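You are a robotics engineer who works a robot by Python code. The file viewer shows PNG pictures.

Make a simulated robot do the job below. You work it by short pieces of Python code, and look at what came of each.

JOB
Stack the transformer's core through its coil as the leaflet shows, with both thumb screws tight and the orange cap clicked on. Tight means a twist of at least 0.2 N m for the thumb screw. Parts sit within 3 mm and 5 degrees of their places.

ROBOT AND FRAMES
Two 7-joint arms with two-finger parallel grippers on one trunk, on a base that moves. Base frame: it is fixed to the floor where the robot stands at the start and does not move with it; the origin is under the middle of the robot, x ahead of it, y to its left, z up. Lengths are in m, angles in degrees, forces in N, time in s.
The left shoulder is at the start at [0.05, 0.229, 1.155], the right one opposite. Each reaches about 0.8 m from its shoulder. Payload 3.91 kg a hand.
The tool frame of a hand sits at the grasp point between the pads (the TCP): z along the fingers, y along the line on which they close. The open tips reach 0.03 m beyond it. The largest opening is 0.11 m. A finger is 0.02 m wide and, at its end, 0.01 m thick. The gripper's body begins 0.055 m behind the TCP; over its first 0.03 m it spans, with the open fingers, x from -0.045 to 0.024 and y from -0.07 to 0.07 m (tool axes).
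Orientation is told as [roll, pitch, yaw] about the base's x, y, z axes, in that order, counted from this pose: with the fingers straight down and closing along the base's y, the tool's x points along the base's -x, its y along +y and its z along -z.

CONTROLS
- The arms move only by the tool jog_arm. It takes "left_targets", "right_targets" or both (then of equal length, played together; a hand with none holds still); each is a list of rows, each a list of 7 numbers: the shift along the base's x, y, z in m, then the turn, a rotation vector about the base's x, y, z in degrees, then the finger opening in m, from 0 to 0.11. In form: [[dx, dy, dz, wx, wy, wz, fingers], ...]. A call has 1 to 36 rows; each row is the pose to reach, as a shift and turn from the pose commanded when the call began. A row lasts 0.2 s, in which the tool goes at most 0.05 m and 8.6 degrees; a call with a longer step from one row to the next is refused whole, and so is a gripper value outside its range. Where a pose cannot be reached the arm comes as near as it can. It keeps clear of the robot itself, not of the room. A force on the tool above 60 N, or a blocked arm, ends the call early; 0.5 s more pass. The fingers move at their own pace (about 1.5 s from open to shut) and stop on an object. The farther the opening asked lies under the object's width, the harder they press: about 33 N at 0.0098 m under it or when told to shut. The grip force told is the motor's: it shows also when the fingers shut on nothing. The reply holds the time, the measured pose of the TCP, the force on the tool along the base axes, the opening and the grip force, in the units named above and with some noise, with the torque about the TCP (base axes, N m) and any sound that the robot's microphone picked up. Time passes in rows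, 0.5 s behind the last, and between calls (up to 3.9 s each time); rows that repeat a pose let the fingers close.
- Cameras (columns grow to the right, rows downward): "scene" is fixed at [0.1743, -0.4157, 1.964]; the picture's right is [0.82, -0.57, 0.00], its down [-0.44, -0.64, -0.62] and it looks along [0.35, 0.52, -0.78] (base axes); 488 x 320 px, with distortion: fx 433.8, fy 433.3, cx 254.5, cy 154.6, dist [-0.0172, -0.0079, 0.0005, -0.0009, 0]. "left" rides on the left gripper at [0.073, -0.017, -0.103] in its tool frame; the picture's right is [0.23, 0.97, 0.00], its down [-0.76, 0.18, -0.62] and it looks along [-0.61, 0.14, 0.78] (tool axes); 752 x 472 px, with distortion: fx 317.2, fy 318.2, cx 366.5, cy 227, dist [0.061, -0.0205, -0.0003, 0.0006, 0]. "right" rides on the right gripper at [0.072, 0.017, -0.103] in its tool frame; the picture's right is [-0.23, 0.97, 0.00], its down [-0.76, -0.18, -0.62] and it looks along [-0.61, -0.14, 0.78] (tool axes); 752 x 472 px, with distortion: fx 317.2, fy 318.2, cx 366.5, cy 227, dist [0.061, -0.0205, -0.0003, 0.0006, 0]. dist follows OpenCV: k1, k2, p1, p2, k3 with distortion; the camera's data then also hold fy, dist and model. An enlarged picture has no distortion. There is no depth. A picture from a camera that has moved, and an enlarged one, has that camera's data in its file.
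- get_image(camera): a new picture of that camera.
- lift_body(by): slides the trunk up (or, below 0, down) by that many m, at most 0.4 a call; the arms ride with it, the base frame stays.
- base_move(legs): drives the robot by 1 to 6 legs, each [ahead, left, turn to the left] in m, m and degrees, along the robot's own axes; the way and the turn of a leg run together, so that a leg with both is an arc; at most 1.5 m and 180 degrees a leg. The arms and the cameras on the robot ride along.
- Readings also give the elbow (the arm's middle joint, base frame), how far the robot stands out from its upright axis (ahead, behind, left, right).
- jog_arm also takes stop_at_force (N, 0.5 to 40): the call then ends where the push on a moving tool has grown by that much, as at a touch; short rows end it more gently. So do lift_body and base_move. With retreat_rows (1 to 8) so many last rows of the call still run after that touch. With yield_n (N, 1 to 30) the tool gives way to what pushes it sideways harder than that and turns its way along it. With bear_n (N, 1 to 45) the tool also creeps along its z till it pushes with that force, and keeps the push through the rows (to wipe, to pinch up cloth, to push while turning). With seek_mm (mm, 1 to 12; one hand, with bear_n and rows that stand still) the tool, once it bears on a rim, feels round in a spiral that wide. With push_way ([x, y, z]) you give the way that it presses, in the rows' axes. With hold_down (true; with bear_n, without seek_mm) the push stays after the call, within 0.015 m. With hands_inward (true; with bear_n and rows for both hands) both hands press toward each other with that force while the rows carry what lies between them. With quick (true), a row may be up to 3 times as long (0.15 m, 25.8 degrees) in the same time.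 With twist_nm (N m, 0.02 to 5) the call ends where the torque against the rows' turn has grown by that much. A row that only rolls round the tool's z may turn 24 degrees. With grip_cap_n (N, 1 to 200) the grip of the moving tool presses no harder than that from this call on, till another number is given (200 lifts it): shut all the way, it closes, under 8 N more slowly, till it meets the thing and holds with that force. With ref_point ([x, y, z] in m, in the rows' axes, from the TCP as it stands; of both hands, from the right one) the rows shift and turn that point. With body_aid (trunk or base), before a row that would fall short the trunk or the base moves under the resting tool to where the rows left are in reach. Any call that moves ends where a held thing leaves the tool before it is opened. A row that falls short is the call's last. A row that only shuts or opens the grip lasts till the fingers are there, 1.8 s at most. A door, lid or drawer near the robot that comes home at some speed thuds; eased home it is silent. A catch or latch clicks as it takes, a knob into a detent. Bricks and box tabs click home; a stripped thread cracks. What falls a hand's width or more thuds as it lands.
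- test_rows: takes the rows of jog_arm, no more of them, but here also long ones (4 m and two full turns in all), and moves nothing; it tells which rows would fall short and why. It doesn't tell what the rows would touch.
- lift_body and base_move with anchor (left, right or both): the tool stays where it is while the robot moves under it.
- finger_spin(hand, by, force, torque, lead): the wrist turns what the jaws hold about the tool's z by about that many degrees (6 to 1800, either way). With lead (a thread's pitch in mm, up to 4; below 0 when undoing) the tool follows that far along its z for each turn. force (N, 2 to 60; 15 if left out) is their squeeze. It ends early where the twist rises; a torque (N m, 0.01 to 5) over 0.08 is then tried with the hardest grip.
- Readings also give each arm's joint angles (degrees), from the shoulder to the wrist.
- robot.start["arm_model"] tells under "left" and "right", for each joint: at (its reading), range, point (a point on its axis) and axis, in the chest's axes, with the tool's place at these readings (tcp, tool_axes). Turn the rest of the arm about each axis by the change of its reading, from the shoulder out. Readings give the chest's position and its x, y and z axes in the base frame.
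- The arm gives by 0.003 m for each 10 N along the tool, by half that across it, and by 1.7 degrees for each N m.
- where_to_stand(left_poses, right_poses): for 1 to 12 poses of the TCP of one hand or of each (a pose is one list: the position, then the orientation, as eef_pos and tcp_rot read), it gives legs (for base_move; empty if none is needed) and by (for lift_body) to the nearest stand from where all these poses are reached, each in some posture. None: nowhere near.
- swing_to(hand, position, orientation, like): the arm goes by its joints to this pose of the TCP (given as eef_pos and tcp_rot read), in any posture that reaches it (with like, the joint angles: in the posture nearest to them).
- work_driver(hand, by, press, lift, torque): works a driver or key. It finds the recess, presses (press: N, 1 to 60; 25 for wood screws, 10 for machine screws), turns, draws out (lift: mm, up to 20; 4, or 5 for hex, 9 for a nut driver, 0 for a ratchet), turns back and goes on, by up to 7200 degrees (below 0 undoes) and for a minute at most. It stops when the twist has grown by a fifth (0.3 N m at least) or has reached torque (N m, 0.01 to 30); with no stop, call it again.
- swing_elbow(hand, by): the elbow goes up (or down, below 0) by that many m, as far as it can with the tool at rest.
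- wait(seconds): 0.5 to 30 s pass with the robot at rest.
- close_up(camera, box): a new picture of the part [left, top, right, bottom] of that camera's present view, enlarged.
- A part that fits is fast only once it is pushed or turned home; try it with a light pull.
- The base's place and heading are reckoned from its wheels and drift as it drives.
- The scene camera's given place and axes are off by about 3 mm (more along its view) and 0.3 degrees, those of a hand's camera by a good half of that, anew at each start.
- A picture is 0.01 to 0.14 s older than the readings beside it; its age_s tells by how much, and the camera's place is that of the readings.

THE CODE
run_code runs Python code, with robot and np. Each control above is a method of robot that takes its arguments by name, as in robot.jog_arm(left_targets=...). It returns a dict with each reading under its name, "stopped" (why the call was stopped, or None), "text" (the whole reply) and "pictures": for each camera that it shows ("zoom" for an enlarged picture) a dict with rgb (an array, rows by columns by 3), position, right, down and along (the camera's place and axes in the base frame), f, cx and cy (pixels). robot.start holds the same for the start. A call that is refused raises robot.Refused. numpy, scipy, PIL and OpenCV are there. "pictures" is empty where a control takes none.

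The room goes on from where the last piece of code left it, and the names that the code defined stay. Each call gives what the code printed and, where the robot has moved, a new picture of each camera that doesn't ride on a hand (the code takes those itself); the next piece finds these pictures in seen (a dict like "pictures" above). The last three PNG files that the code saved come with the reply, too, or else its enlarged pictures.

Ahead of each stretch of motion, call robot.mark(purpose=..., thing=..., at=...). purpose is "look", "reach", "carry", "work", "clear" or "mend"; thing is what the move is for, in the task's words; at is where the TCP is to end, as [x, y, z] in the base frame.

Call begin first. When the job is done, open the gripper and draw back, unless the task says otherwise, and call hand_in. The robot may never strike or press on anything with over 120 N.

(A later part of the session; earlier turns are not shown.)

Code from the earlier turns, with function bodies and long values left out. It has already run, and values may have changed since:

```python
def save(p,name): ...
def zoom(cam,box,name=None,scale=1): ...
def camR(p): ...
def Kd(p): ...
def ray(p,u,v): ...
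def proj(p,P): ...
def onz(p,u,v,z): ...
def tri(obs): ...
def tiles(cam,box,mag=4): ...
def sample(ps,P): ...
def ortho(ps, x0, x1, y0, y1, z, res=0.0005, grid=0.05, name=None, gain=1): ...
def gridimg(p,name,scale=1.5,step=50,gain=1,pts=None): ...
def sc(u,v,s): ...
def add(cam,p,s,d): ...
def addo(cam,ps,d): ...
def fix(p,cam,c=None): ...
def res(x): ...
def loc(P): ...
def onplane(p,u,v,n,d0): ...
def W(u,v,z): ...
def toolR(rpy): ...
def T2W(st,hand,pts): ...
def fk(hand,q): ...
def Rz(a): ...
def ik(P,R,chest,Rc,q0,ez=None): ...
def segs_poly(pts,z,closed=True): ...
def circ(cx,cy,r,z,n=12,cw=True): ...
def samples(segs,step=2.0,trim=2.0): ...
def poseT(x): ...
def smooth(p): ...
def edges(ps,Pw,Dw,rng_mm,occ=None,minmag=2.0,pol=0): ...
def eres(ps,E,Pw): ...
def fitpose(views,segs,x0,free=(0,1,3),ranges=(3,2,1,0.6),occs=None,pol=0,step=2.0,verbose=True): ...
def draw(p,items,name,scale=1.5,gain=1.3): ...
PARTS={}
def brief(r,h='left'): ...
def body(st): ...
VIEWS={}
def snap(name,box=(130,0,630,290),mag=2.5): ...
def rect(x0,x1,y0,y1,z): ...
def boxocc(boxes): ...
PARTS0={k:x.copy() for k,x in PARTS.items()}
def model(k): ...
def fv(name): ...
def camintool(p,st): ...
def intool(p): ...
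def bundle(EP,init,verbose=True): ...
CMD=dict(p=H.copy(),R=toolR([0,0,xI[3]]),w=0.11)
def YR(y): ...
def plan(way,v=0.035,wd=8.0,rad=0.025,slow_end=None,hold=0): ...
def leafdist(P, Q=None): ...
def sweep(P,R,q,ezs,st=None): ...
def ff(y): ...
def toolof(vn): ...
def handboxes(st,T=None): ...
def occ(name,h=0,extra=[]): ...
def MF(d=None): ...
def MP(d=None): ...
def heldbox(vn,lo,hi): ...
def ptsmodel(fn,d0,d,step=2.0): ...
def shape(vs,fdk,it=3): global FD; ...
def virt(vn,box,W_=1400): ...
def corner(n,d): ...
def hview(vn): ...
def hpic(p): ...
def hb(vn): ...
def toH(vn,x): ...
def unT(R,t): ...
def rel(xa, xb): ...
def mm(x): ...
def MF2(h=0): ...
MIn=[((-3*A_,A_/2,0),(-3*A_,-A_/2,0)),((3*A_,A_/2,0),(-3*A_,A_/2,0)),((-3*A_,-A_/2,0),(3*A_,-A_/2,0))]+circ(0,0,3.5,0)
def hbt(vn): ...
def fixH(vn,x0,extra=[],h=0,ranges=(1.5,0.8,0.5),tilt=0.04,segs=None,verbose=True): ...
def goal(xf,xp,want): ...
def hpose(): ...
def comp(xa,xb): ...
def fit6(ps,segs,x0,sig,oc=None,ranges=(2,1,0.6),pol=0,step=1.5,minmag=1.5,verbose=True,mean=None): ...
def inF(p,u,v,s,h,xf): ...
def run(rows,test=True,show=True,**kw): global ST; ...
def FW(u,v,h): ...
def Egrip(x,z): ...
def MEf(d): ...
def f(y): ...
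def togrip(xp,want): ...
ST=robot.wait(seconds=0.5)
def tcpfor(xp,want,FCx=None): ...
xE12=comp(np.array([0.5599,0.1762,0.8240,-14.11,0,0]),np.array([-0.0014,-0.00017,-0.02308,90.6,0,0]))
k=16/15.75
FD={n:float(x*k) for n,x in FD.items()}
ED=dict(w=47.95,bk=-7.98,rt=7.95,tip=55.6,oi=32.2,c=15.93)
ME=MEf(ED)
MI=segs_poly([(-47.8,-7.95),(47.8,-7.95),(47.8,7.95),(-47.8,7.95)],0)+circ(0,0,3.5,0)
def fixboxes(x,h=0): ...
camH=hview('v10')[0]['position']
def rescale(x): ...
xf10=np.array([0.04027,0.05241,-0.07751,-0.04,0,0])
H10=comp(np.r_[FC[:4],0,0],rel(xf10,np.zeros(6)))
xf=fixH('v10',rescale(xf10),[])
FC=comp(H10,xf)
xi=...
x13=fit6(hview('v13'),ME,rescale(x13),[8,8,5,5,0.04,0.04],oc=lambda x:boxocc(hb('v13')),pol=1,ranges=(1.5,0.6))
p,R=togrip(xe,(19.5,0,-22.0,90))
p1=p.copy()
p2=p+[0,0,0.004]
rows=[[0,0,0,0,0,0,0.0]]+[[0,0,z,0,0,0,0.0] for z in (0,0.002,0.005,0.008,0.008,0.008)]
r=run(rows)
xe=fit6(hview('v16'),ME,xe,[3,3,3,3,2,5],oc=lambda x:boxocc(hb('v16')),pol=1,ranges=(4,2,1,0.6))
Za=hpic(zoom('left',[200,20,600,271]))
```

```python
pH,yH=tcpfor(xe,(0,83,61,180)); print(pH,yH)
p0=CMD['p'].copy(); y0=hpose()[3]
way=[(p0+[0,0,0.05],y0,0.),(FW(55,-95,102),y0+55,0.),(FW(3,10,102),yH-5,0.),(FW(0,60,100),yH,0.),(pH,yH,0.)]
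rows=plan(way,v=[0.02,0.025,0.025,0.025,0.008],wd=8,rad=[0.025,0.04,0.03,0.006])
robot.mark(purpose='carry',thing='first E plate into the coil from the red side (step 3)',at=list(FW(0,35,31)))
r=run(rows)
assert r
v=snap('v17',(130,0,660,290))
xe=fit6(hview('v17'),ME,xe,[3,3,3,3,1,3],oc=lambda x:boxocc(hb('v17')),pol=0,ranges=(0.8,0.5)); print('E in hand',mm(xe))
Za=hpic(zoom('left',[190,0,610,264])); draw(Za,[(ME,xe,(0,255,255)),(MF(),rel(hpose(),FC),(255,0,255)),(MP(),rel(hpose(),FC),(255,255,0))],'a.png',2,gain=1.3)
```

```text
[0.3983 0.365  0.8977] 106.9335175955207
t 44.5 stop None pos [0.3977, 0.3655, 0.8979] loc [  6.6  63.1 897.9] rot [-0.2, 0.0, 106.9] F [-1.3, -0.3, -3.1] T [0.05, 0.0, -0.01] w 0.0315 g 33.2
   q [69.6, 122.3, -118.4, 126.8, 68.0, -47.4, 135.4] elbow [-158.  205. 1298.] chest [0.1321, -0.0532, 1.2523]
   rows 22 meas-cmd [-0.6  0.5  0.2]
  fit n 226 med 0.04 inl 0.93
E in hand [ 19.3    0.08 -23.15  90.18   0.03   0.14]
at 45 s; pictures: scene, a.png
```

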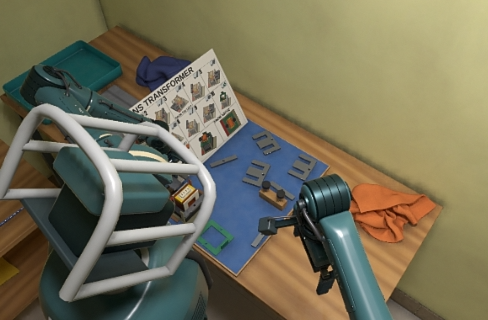

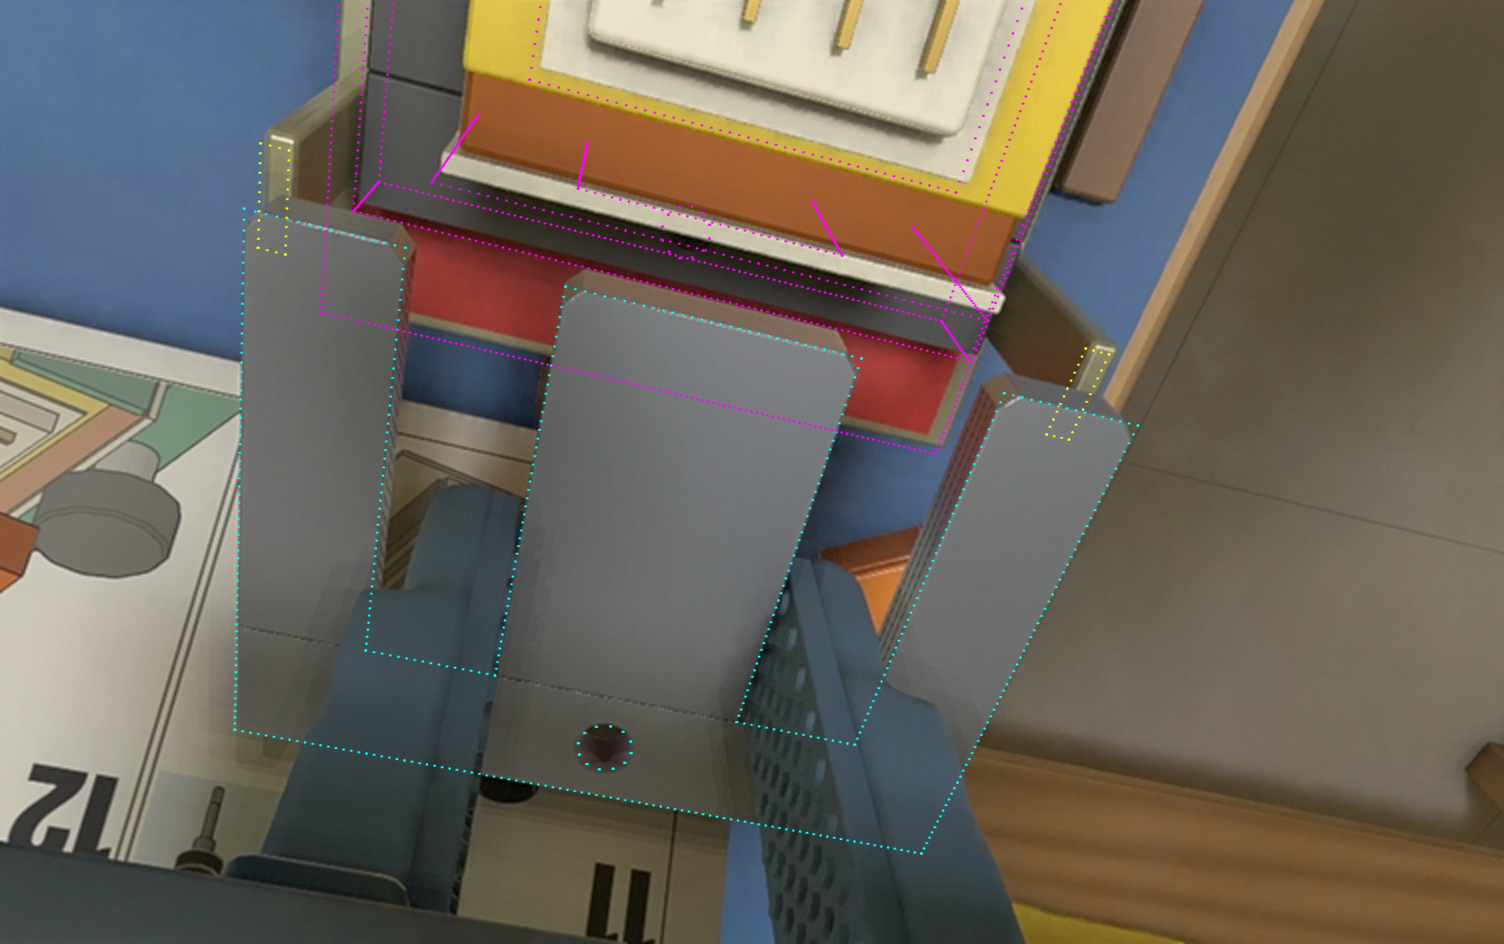

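```python
def Eboxes(x):
    T=poseT(x); return [(T,(-49,-9,-9),(49,9,1)),(T,(-17,0,-9),(17,57,1)),(T,(31,0,-9),(49,57,1)),(T,(-49,0,-9),(-31,57,1))]
def MT():
    d=FD; m=rect(-d['wu'],d['wu'],-d['wv'],d['wv'],d['wh'])
    for s in (-1,1): m+=[((-d['fu'],s*d['fv'],d['fh']),(d['fu'],s*d['fv'],d['fh']))]
    m+=rect(-48,48,-40,40,0)+rect(-d['bu'],d['bu'],-d['bv'],d['bv'],d['bh'])
    return m
x0=rel(hpose(),FC); x0[4:]=0
x0[:2]+=[-0.001,0.001]
xf=fixH('v17',x0,Eboxes(xe),segs=MT(),ranges=(1.0,0.7,0.5)); print('fix',mm(xf),'E in fixture',mm(rel(xf,xe)))
Za=hpic(zoom('left',[240,0,520,176])); draw(Za,[(ME,xe,(0,255,255)),(MT(),xf,(255,0,255)),(MP(),xf,(255,255,0))],'a.png',2,gain=1.3)
```

```text
fit n 206 med 0.09 inl 0.71
fix [-64.97   0.74 -83.3  -89.89  -0.01   0.01] E in fixture [   0.81   84.26   60.17 -179.93    0.02    0.14]
at 45 s; pictures: a.png
```

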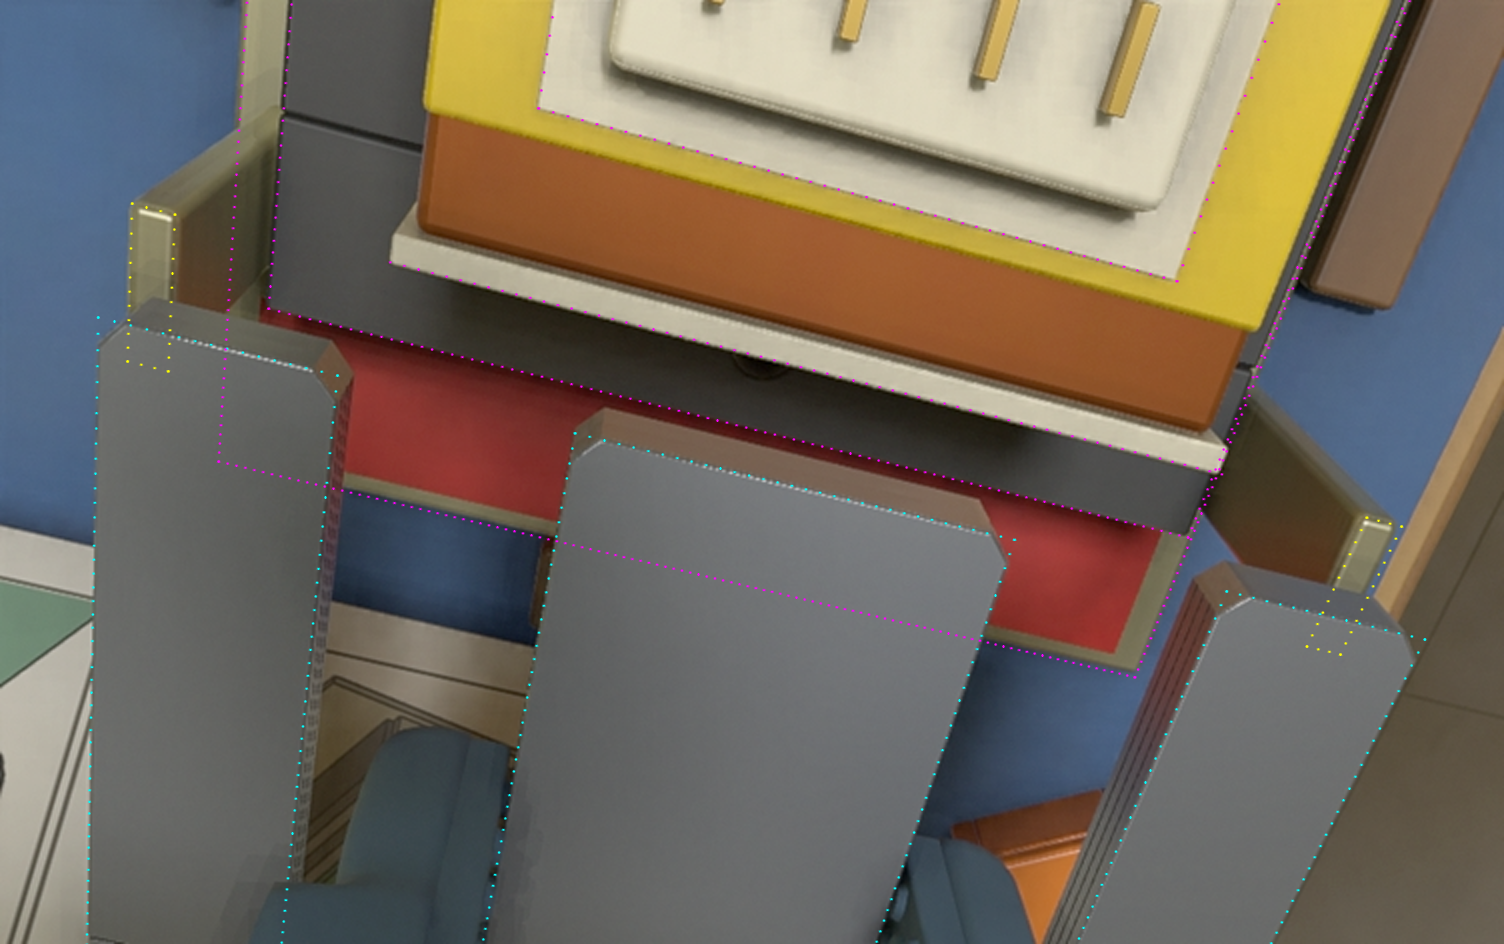

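```python
FCL=comp(hpose(),xf); print(FCL)
p,R=goal(xf,xe,(0,81.8,24,180)); p1=p.copy(); p1[2]=CMD['p'][2]-0.008
r=run(plan([(p1,R,0),(p,R,0)],v=[0.004,0.005],rad=0),stop_at_force=3); assert r
v=snap('v18',(130,0,660,290))
xe=fit6(hview('v18'),ME,xe,[3,3,3,3,1,3],oc=lambda x:boxocc(hb('v18')+fixboxes(rel(hpose(),FCL))),pol=0,ranges=(0.8,0.5)); print('E in hand',mm(xe))
xf=fixH('v18',rel(hpose(),FCL),Eboxes(xe),segs=MT(),ranges=(1.5,0.8,0.5)); print('fix',mm(xf),'E in fixture',mm(rel(xf,xe)))
Za=hpic(zoom('left',[190,0,610,264])); draw(Za,[(ME,xe,(0,255,255)),(MT(),xf,(255,0,255)),(MP(),xf,(255,255,0))],'a.png',2,gain=1.3)
```

```text
[ 0.4165  0.3027  0.8144 17.0405 -0.0107  0.0052]
t 46.8 stop None pos [0.3966, 0.3624, 0.8614] loc [  4.7  60.4 861.4] rot [-0.2, 0.0, 106.8] F [0.1, 0.6, -1.9] T [0.0, 0.04, 0.01] w 0.0315 g 32.8
   q [70.9, 116.1, -125.9, 122.8, 62.3, -41.9, 141.4] elbow [-130.  202. 1282.] chest [0.1322, -0.0533, 1.2523]
   rows 9 meas-cmd [-1.6 -0.  -0.1]
  fit n 192 med 0.04 inl 0.95
E in hand [ 19.32   0.07 -23.15  90.15  -0.14   0.02]
  fit n 148 med 0.06 inl 0.85
fix [-61.87  -0.68 -47.45 -89.86  -0.02   0.  ] E in fixture [  -0.55   81.18   24.34 -179.99   -0.16    0.03]
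at 47 s; pictures: scene, a.png
```

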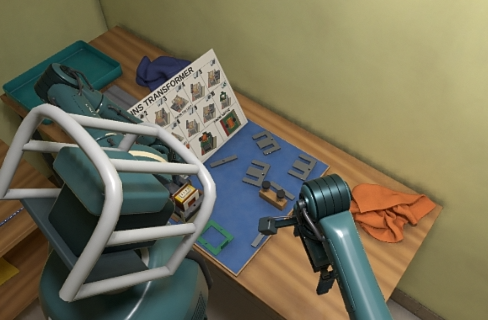

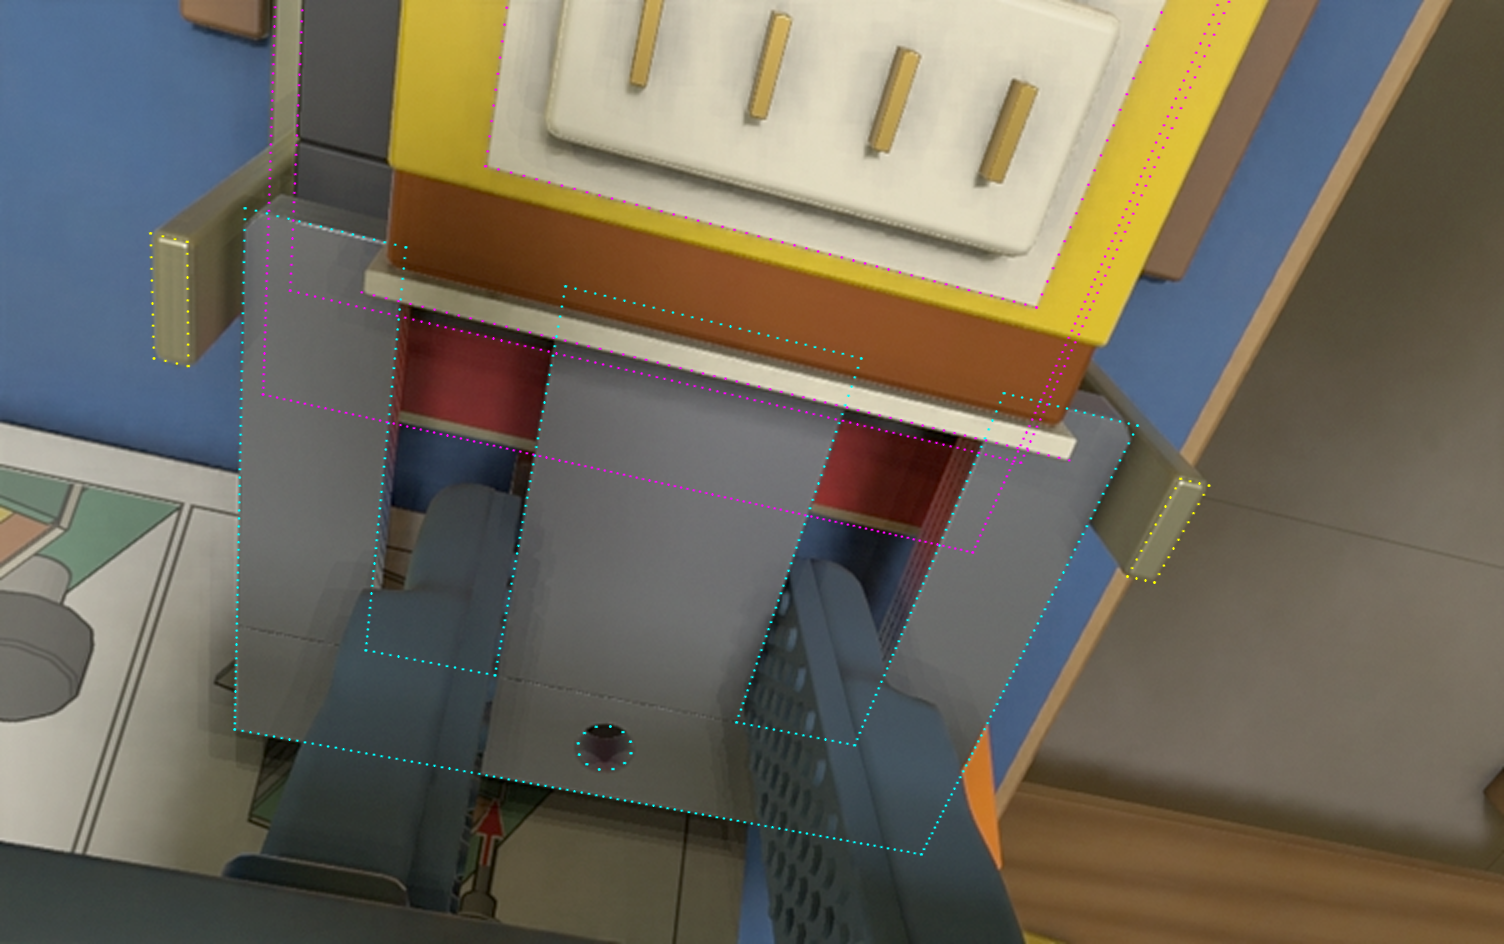

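```python
FCL=comp(hpose(),xf)
way=[(*goal(xf,xe,(-0.05,80.5,24,180)),0),(*goal(xf,xe,(-0.05,73,23,180)),0),(*goal(xf,xe,(0,60,11,180)),0),(*goal(xf,xe,(0,54.8,9.2,180)),0),(*goal(xf,xe,(0,54.8,7.9,180)),0)]
r=run(plan(way,v=[0.002,0.003,0.004,0.003,0.001],rad=0.002),stop_at_force=7); assert r
v=snap('v19',(130,0,660,290))
xe=fit6(hview('v19'),ME,xe,[3,3,3,3,1,3],oc=lambda x:boxocc(hb('v19')+fixboxes(rel(hpose(),FCL))),pol=0,ranges=(0.8,0.5)); print('E in hand',mm(xe))
xf=fixH('v19',rel(hpose(),FCL),Eboxes(xe),segs=MT(),ranges=(1.5,0.8,0.5)); print('fix',mm(xf),'E in fixture',mm(rel(xf,xe)))
Za=hpic(zoom('left',[170,0,650,300])); draw(Za,[(ME,xe,(0,255,255)),(MT(),xf,(255,0,255)),(MP(),xf,(255,255,0))],'a.png',2,gain=1.3)
```

```text
t 49.4 stop None pos [0.4054, 0.3387, 0.8453] loc [  6.   35.2 845.3] rot [-0.1, 0.1, 106.8] F [-0.4, 0.1, -0.8] T [-0.03, 0.1, -0.06] w 0.0315 g 32.7
   q [73.5, 110.7, -129.8, 123.2, 57.2, -42.3, 150.1] elbow [-102.  193. 1265.] chest [0.1327, -0.0545, 1.2503]
   rows 12 meas-cmd [-1.   1.3  0.2]
  fit n 83 med 0.04 inl 0.87
E in hand [ 19.24   0.1  -23.06  90.2   -0.14   0.09]
  fit n 163 med 0.01 inl 0.99
fix [-35.74   0.42 -31.66 -89.77  -0.02  -0.  ] E in fixture [  0.54  54.98   8.62 179.97  -0.16   0.09]
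at 49 s; pictures: scene, a.png
```

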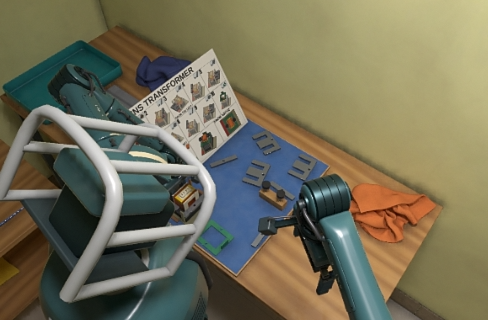

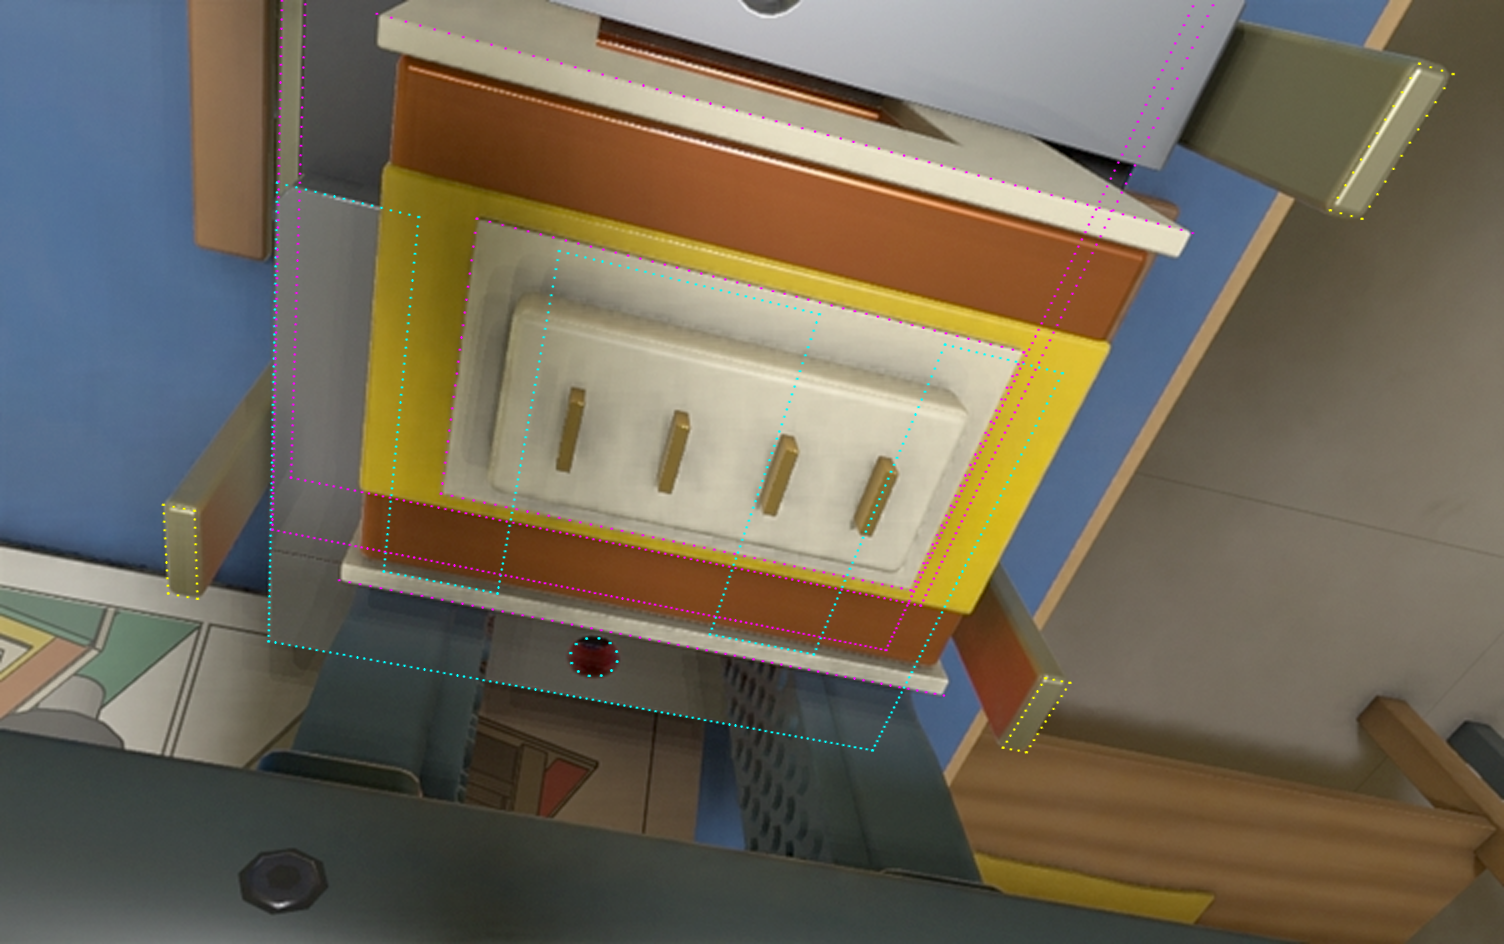

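```python
FCL=comp(hpose(),xf); print(FCL)
Z0=np.zeros(6)
def T(u,v,h,yaw): return goal(xf,Z0,(u,v,h,yaw))
TIP=31.6
rows=[[0,0,0,0,0,0,0.038]]; CMD['w']=0.038
cur=rel(xf,Z0); print(mm(cur))
way=[(*T(cur[0]*1000,cur[1]*1000+0.5,TIP+13,90),0.038),(*T(0,75,TIP+13,90),0.05),(*T(0,74.8,TIP+3.2,90),0.05)]
rows+=plan(way,v=[0.007,0.013,0.005],rad=0.003)
robot.mark(purpose='reach',thing='back of the first E plate',at=list(way[-1][0]))
way2=[(*T(0,64,TIP+3,90),0.05),(*T(0,55,TIP-3,90),0.05),(*T(0,52,TIP-3,90),0.05),(*T(0,48.5,TIP-3,90),0.05)]
r=run(rows); assert r and not r['stopped']
robot.mark(purpose='work',thing='push the first E plate home',at=list(way2[-1][0]))
r=run(plan(way2,v=[0.004,0.004,0.002,0.001],rad=0.001),stop_at_force=5); assert r
v=snap('v20',(130,0,660,290))
xf=fixH('v20',rel(hpose(),FCL),[],h=8,segs=MT()[:6],ranges=(1.5,0.8,0.5)); print('tcp in fixture',mm(rel(xf,Z0)))
xp=fit6(hview('v20'),ME,comp(xf,np.array([0,0.032,0.0085,180,0,0])),[2,2,0.01,2,0.01,0.01],oc=lambda x:boxocc(hb('v20')+fixboxes(xf)),pol=0,ranges=(1.5,0.8,0.5)); print('E',mm(rel(xf,xp)))
Za=hpic(zoom('left',[170,0,650,300])); draw(Za,[(ME,xp,(0,255,255)),(MT(),xf,(255,0,255)),(MP(),xf,(255,255,0))],'a.png',2,gain=1.3)
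```

```text
[ 0.4164  0.303   0.8134 17.082  -0.0213 -0.    ]
[ 0.56 35.73 31.67 89.77  0.   -0.02]
t 52.1 stop None pos [0.3957, 0.3746, 0.8496] loc [  7.5  72.4 849.6] rot [0.0, 0.0, 106.9] F [0.8, -1.1, 0.4] T [0.02, -0.02, 0.0] w 0.0504 g 0.1
   q [70.0, 114.8, -127.3, 119.4, 63.7, -38.6, 139.4] elbow [-125.  202. 1280.] chest [0.1327, -0.0546, 1.2503]
   rows 9 meas-cmd [1.3 0.1 1.4]
t 54.7 stop None pos [0.4013, 0.3513, 0.8424] loc [  5.8  48.4 842.4] rot [0.0, -0.1, 106.9] F [-0.9, 1.2, 1.1] T [0.07, 0.02, 0.01] w 0.0505 g 0.4
   q [74.0, 111.6, -131.3, 121.2, 58.2, -40.7, 147.3] elbow [-110.  195. 1266.] chest [0.1313, -0.0536, 1.2527]
   rows 12 meas-cmd [-0.8  1.9  0.4]
  fit n 129 med 0.02 inl 1.00
tcp in fixture [-0.17 49.6  27.81 89.75  0.   -0.02]
  fit n 34 med 0.04 inl 0.97
E [   0.36   31.4     8.5  -179.6     0.      0.  ]
at 55 s; pictures: scene, a.png
```

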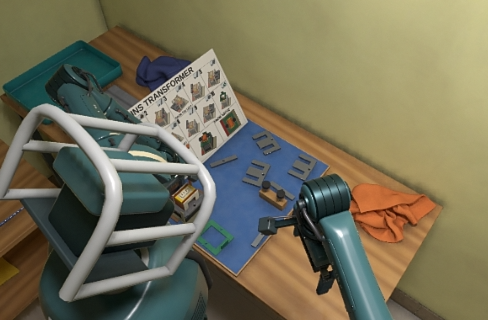

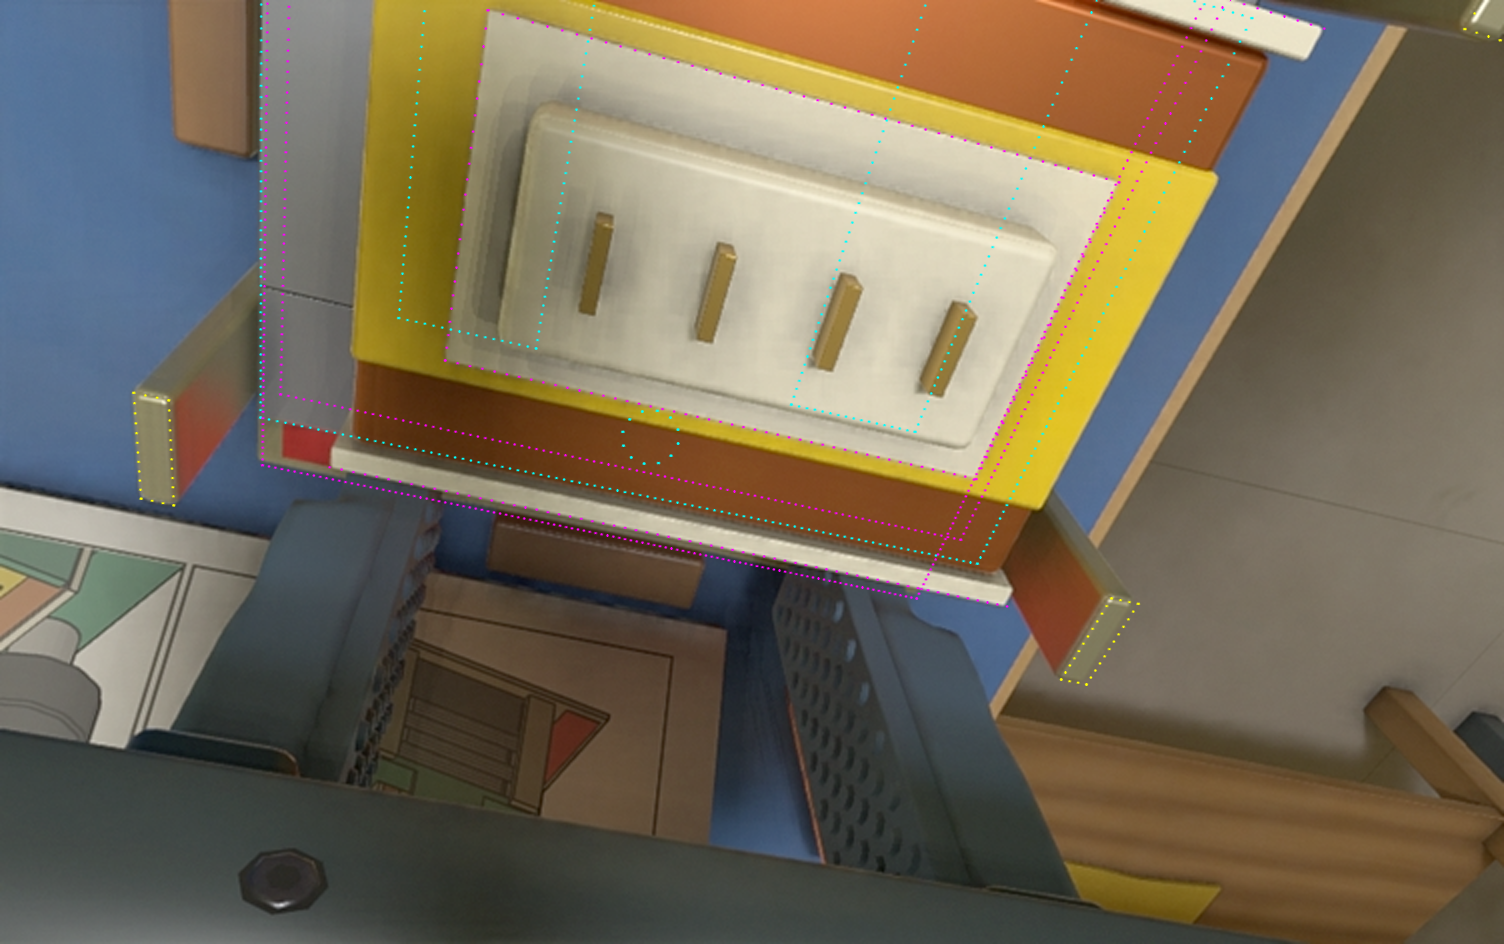

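```python
for k_ in ('E1','E2','E3','I4'):
    x0=PARTS[k_].copy(); x0[2]=0.798; cam=fv('v1')[0]['position']; x0[:3]=cam+(PARTS[k_][:3]-cam)*(0.798-cam[2])/(PARTS[k_][2]-cam[2])
    PARTS[k_]=fit6(fv('v1'),model(k_),x0,[10,10,0.01,3,0.01,0.01],pol=1,ranges=(4,2,1),step=2); print(k_,PARTS[k_][:4],mm(rel(FC,PARTS[k_])))
# the other two bars through the drift seen on E3
x0=PARTS0['E3'].copy(); e3=fit6(fv('L0'),ME,[0.672,0.264,0.798,33.4],[10,10,0.01,3,0.01,0.01],oc=lambda x:boxocc(handboxes(robot.start)),pol=1,ranges=(4,2,1),step=2)
for k_ in ('I1','I3'):
    cam=fv('L0')[0]['position']; x0=PARTS0[k_].copy(); x0[:3]=cam+(x0[:3]-cam)*(0.798-cam[2])/(0.8037-cam[2])
    y=fit6(fv('L0'),MI,x0,[10,10,0.01,3,0.01,0.01],pol=1,ranges=(4,2,1),step=2); PARTS[k_]=comp(PARTS['E3'],rel(e3,y)); print(k_,PARTS[k_][:4],mm(rel(FC,PARTS[k_])))
pv=hpic(virt('v1',(270,20,400,120),1300)); pw=fix(virt('v1',(270,20,400,120),1300),'left'); gridimg(pw,'a.png',1,gain=1.2)
ph=hpic(VIEWS['v2']['full'])
for q in [(218,116),(196,142),(174,142),(153,159),(110,207)]: print(q,onplane(ph,*q,np.array([1.,0,0]),-0.01)*1000)
for q in [(45,232),(75,211),(36,243)]: print(q,onplane(ph,*q,np.array([1.,0,0]),-0.013)*1000)
```

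```text
fit n 245 med 0.10 inl 0.89
E1 [ 0.7941  0.3677  0.798  84.0769] [378.93 -51.31 -15.39  66.82  -0.01   0.01]
  fit n 246 med 0.12 inl 0.89
E2 [ 0.8185  0.1903  0.798  24.5741] [ 349.57 -227.92  -15.36    7.32   -0.01   -0.01]
  fit n 246 med 0.10 inl 0.93
E3 [ 0.6787  0.2597  0.798  32.7223] [ 236.69 -120.18  -15.4    15.46   -0.01   -0.  ]
  fit n 116 med 0.11 inl 0.90
I4 [  0.6936   0.1749   0.798  104.0191] [ 225.71 -205.59  -15.38   86.76   -0.01    0.01]
  fit n 188 med 0.14 inl 0.80
  fit n 116 med 0.06 inl 0.97
I1 [ 0.6021  0.3845  0.798  -9.4894] [200.5   21.79 -15.43 -26.75  -0.01  -0.01]
  fit n 114 med 0.12 inl 0.88
I3 [ 0.5489  0.0818  0.798  21.4586] [  59.92 -251.57  -15.39    4.2    -0.01   -0.01]
(218, 116) [-10.     -64.4703 -28.1441]
(196, 142) [-10.     -63.2281  -3.4424]
(174, 142) [-10.     -68.8785  -0.2967]
(153, 159) [-10.     -69.2372  12.3891]
(110, 207) [-10.     -66.9491  37.0922]
(45, 232) [-13.     -70.0347  51.1312]
(75, 211) [-13.     -69.4309  43.6505]
(36, 243) [-13.     -69.3666  54.3212]
at 55 s; pictures: a.png
```

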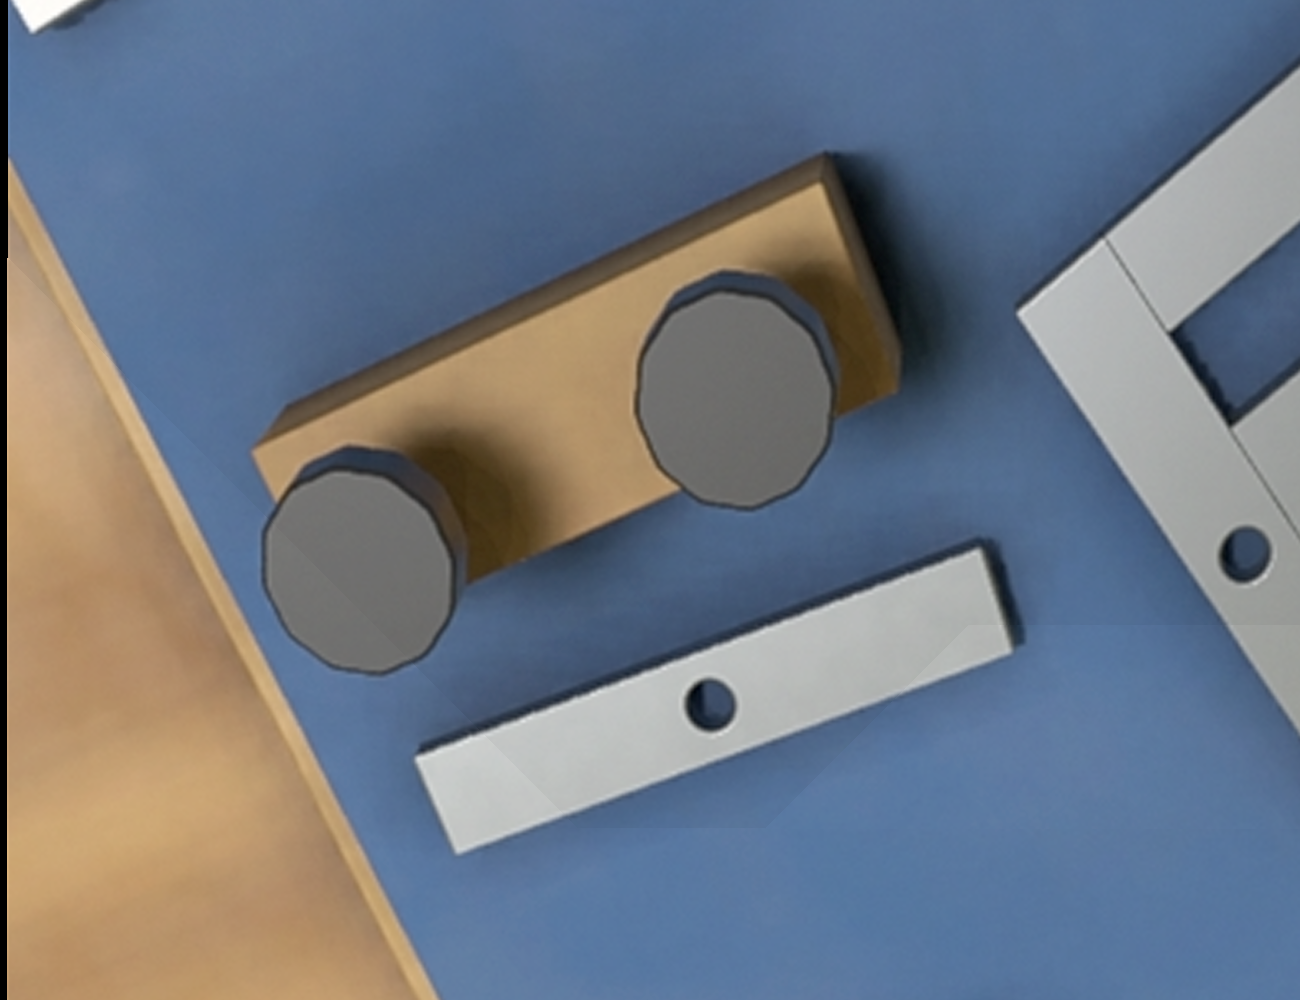

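```python
def inFC(P): return np.round(rel(np.r_[FC[:4],0,0],np.r_[P,0,0,0])[:3]*1000,1)
print([inFC(onz(pw,*q,0.820)) for q in [(467,585),(898,391),(823,180),(252,452)]])
SCR={'R':onz(pw,358,572,0.860),'L':onz(pw,735,400,0.860)}; print({k:inFC(v_) for k,v_ in SCR.items()})
def Igrip(x,z,flip=False):
    R,t=poseT(x); p=t+R@np.array([0.0445 if flip else -0.0445,0,0]); p[2]=z; return p,(x[3]+(180 if flip else 0)+180)%360-180
pI,yI=Igrip(PARTS['I4'],0.875); print(inFC(pI),yI)
FCL=comp(hpose(),xf)
way=[(*T(0,55,TIP-2,90),0.05),(*T(3,55,TIP+62,90),0.04),(FW(120,-130,105),yI,0.026),(pI+[0,0,0.035],yI,0.026),(pI,yI,0.026)]
rows=plan(way,v=[0.005,0.022,0.04,0.04,0.015],rad=[0.003,0.012,0.05,0.02])
robot.mark(purpose='reach',thing='second I bar (step 4)',at=[pI[0],pI[1],0.822])
r=run(rows); assert r
v=snap('v21',(170,0,620,290))
xb=fit6(hview('v21'),MI,rel(hpose(),PARTS['I4']),[8,8,1,3,0.04,0.04],oc=lambda x:boxocc(hb('v21')),pol=1,ranges=(4,2,1,0.6)); print('bar in hand',mm(xb))
Za=hpic(zoom('left',[200,0,660,289])); draw(Za,[(MI,xb,(255,0,255))],'a.png',1.8,gain=1.3)
```

```text
[array([ 191.8, -228. ,    6.6]), array([ 192.1, -158.8,    6.6]), array([ 164.1, -158.2,    6.6]), array([ 164.1, -248.4,    6.6])]
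{'R': array([ 178.1, -231.9,   46.6]), 'L': array([ 178.3, -175.5,   46.6])}
[ 223.2 -250.    61.6] 104.01908532098525
t 58.5 stop None pos [0.7043, 0.1329, 0.8743] loc [ 229.5 -250.7  874.3] rot [0.1, 0.1, 104.2] F [-0.1, -0.5, 0.2] T [0.01, 0.0, -0.03] w 0.0262 g 0.0
   q [76.4, 54.1, -104.3, 81.2, 85.4, -63.8, 151.4] elbow [  96.  -16. 1202.] chest [0.1328, -0.0537, 1.2488]
   rows 17 meas-cmd [-0.1  1.2 -0.7]
  fit n 131 med 0.08 inl 0.70
bar in hand [ 46.02  -0.87 -76.04  -0.14   0.     0.  ]
at 59 s; pictures: scene, a.png
```

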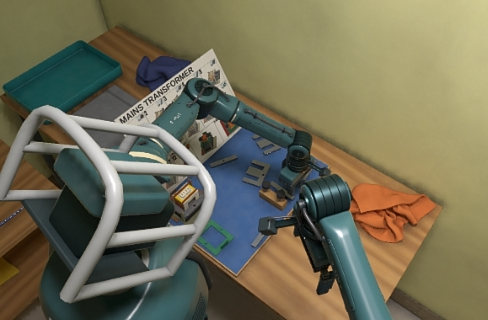

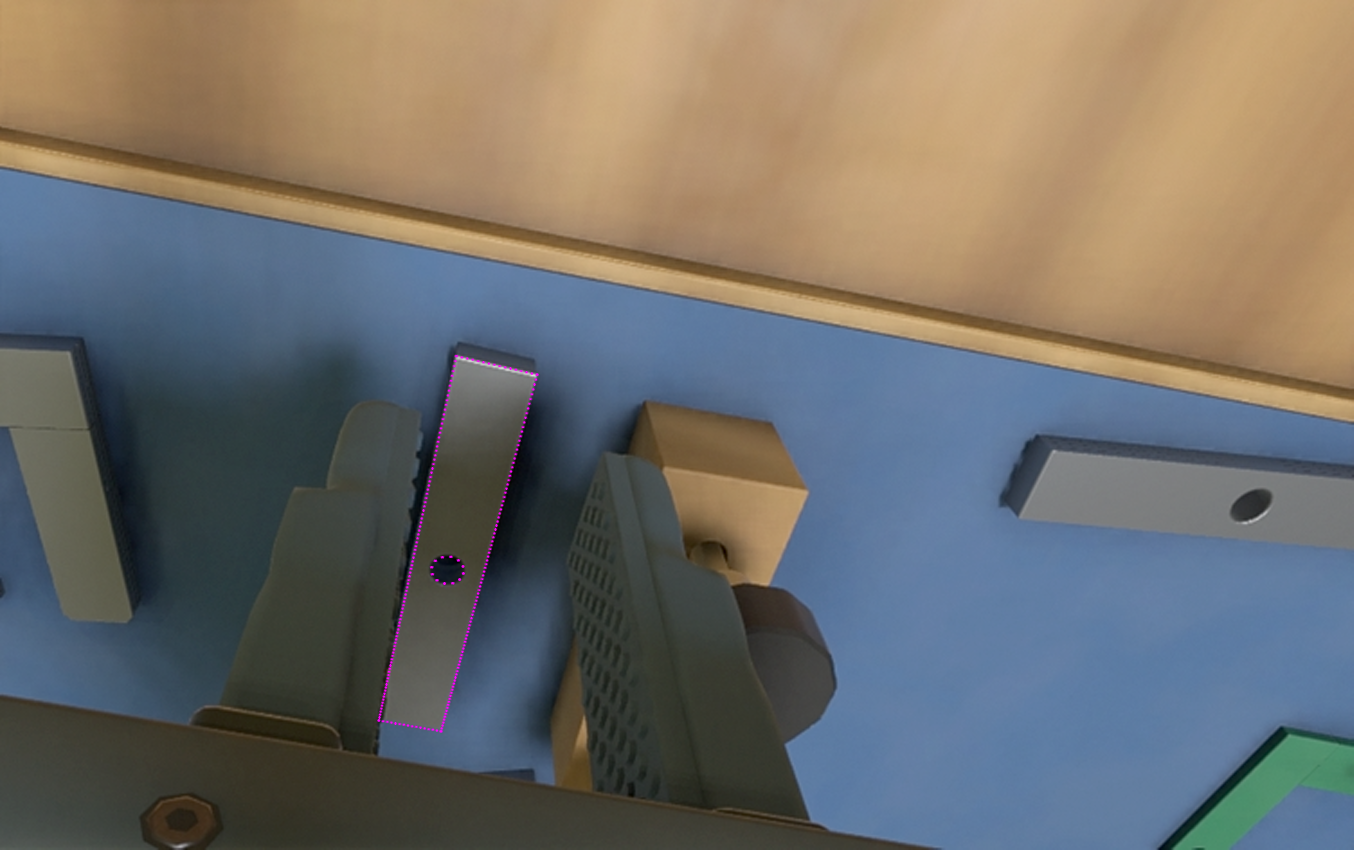

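```python
def pick(xp,want,w,name,cap,ztouch=-22.9):
    p,R=togrip(xp,(want[0],want[1],ztouch,want[2])); p1=p.copy(); p1[2]=CMD['p'][2]-0.006; p2=p+[0,0,0.003]
    r=run(plan([(p1,R,w),(p2,R,w),(p,R,w)],v=[0.005,0.005,0.0015],rad=0),stop_at_force=4); assert r
    return r
r=pick(xb,(45,0,0),0.026,'I',20)
v=snap('v22',(250,60,560,290))
xb=fit6(hview('v22'),MI,[0.045,0,-0.0233,0],[3,3,0.5,3,0.04,0.04],oc=lambda x:boxocc(hbt('v22')),pol=1,ranges=(2,1,0.6)); print('bar in hand',mm(xb))
Za=hpic(zoom('left',[290,110,530,261])); draw(Za,[(MI,xb,(255,0,255))],'a.png',1.6,gain=1.5)
```

```text
t 61.5 stop None pos [0.7052, 0.1331, 0.8221] loc [ 230.4 -250.8  822.1] rot [0.1, 0.1, 104.1] F [-0.1, -0.2, -0.4] T [-0.04, 0.02, -0.03] w 0.0262 g 0.2
   q [69.9, 50.0, -104.1, 73.9, 84.7, -58.2, 149.3] elbow [  94.  -34. 1174.] chest [0.1328, -0.0537, 1.2488]
   rows 14 meas-cmd [0.3 0.2 0.2]
  fit n 76 med 0.08 inl 0.53
bar in hand [ 45.09  -0.34 -23.18  -0.12   0.     0.  ]
at 62 s; pictures: scene, a.png
```

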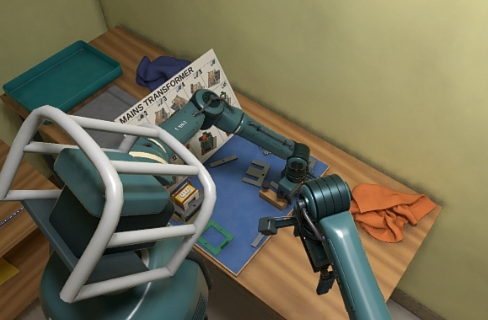

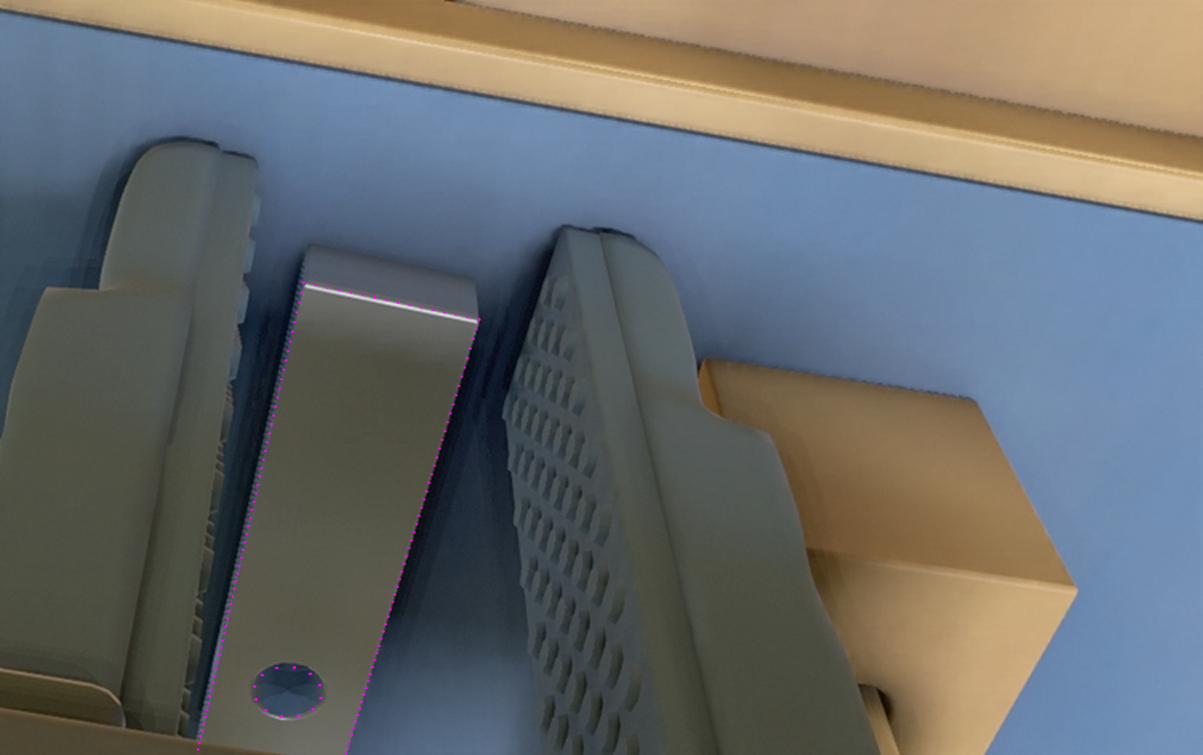

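```python
FC=np.array([0.4168,0.3035,0.8136,17.2,0,0])
r=run([[0,0,0,0,0,0,0.0]]*2,grip_cap_n=22); assert r
xb[1]=0; p0=CMD['p'].copy(); y0=hpose()[3]
pH,yH=tcpfor(xb,(-1.0,35.5,49,0))
way=[(p0+[0,0,0.088],y0,0.),(FW(60,-90,101),yH+15,0.),(FW(-20,10,101),yH,0.),(np.r_[pH[:2],FC[2]+0.099],yH,0.),(pH,yH,0.)]
rows=plan(way,v=[0.025,0.035,0.03,0.02,0.01],wd=8,rad=[0.012,0.04,0.02,0.004])
robot.mark(purpose='carry',thing='second I bar to the red side of the coil (step 4)',at=list(FW(-45,32,40)))
r=run(rows); assert r
v=snap('v23',(130,20,600,290))
x0=rel(hpose(),FC)
barbox=[(poseT(xb),(-49,-9,-9),(49,9,1))]
Za=hpic(zoom('left',[170,40,520,260])); draw(Za,[(MF(),x0,(255,0,255)),(MP(),x0,(255,255,0)),(MI,xb,(0,255,255))],'a.png',2,gain=1.6)
```

```text
t 62.7 stop None pos [0.7051, 0.133, 0.8219] loc [ 230.2 -250.9  821.9] rot [-0.1, -0.1, 103.7] F [-0.6, 1.0, 0.9] T [0.01, -0.01, -0.01] w 0.0154 g 21.0
   q [69.9, 50.0, -104.0, 73.9, 84.7, -58.2, 148.9] elbow [  94.  -34. 1174.] chest [0.1327, -0.0537, 1.2488]
   rows 2 meas-cmd [0.2 0.1 0. ]
t 67.6 stop None pos [0.3618, 0.3245, 0.8845] loc [-39.9  34.7 884.5] rot [-0.1, -0.1, 17.6] F [-0.1, -0.3, -0.8] T [-0.01, 0.0, 0.01] w 0.0154 g 21.4
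   q [68.7, 122.2, -125.7, 134.8, 53.9, -45.4, 59.6] elbow [-159.  204. 1296.] chest [0.1329, -0.0536, 1.2486]
   rows 23 meas-cmd [-0.5  0.8 -1.3]
at 68 s; pictures: scene, a.png
```

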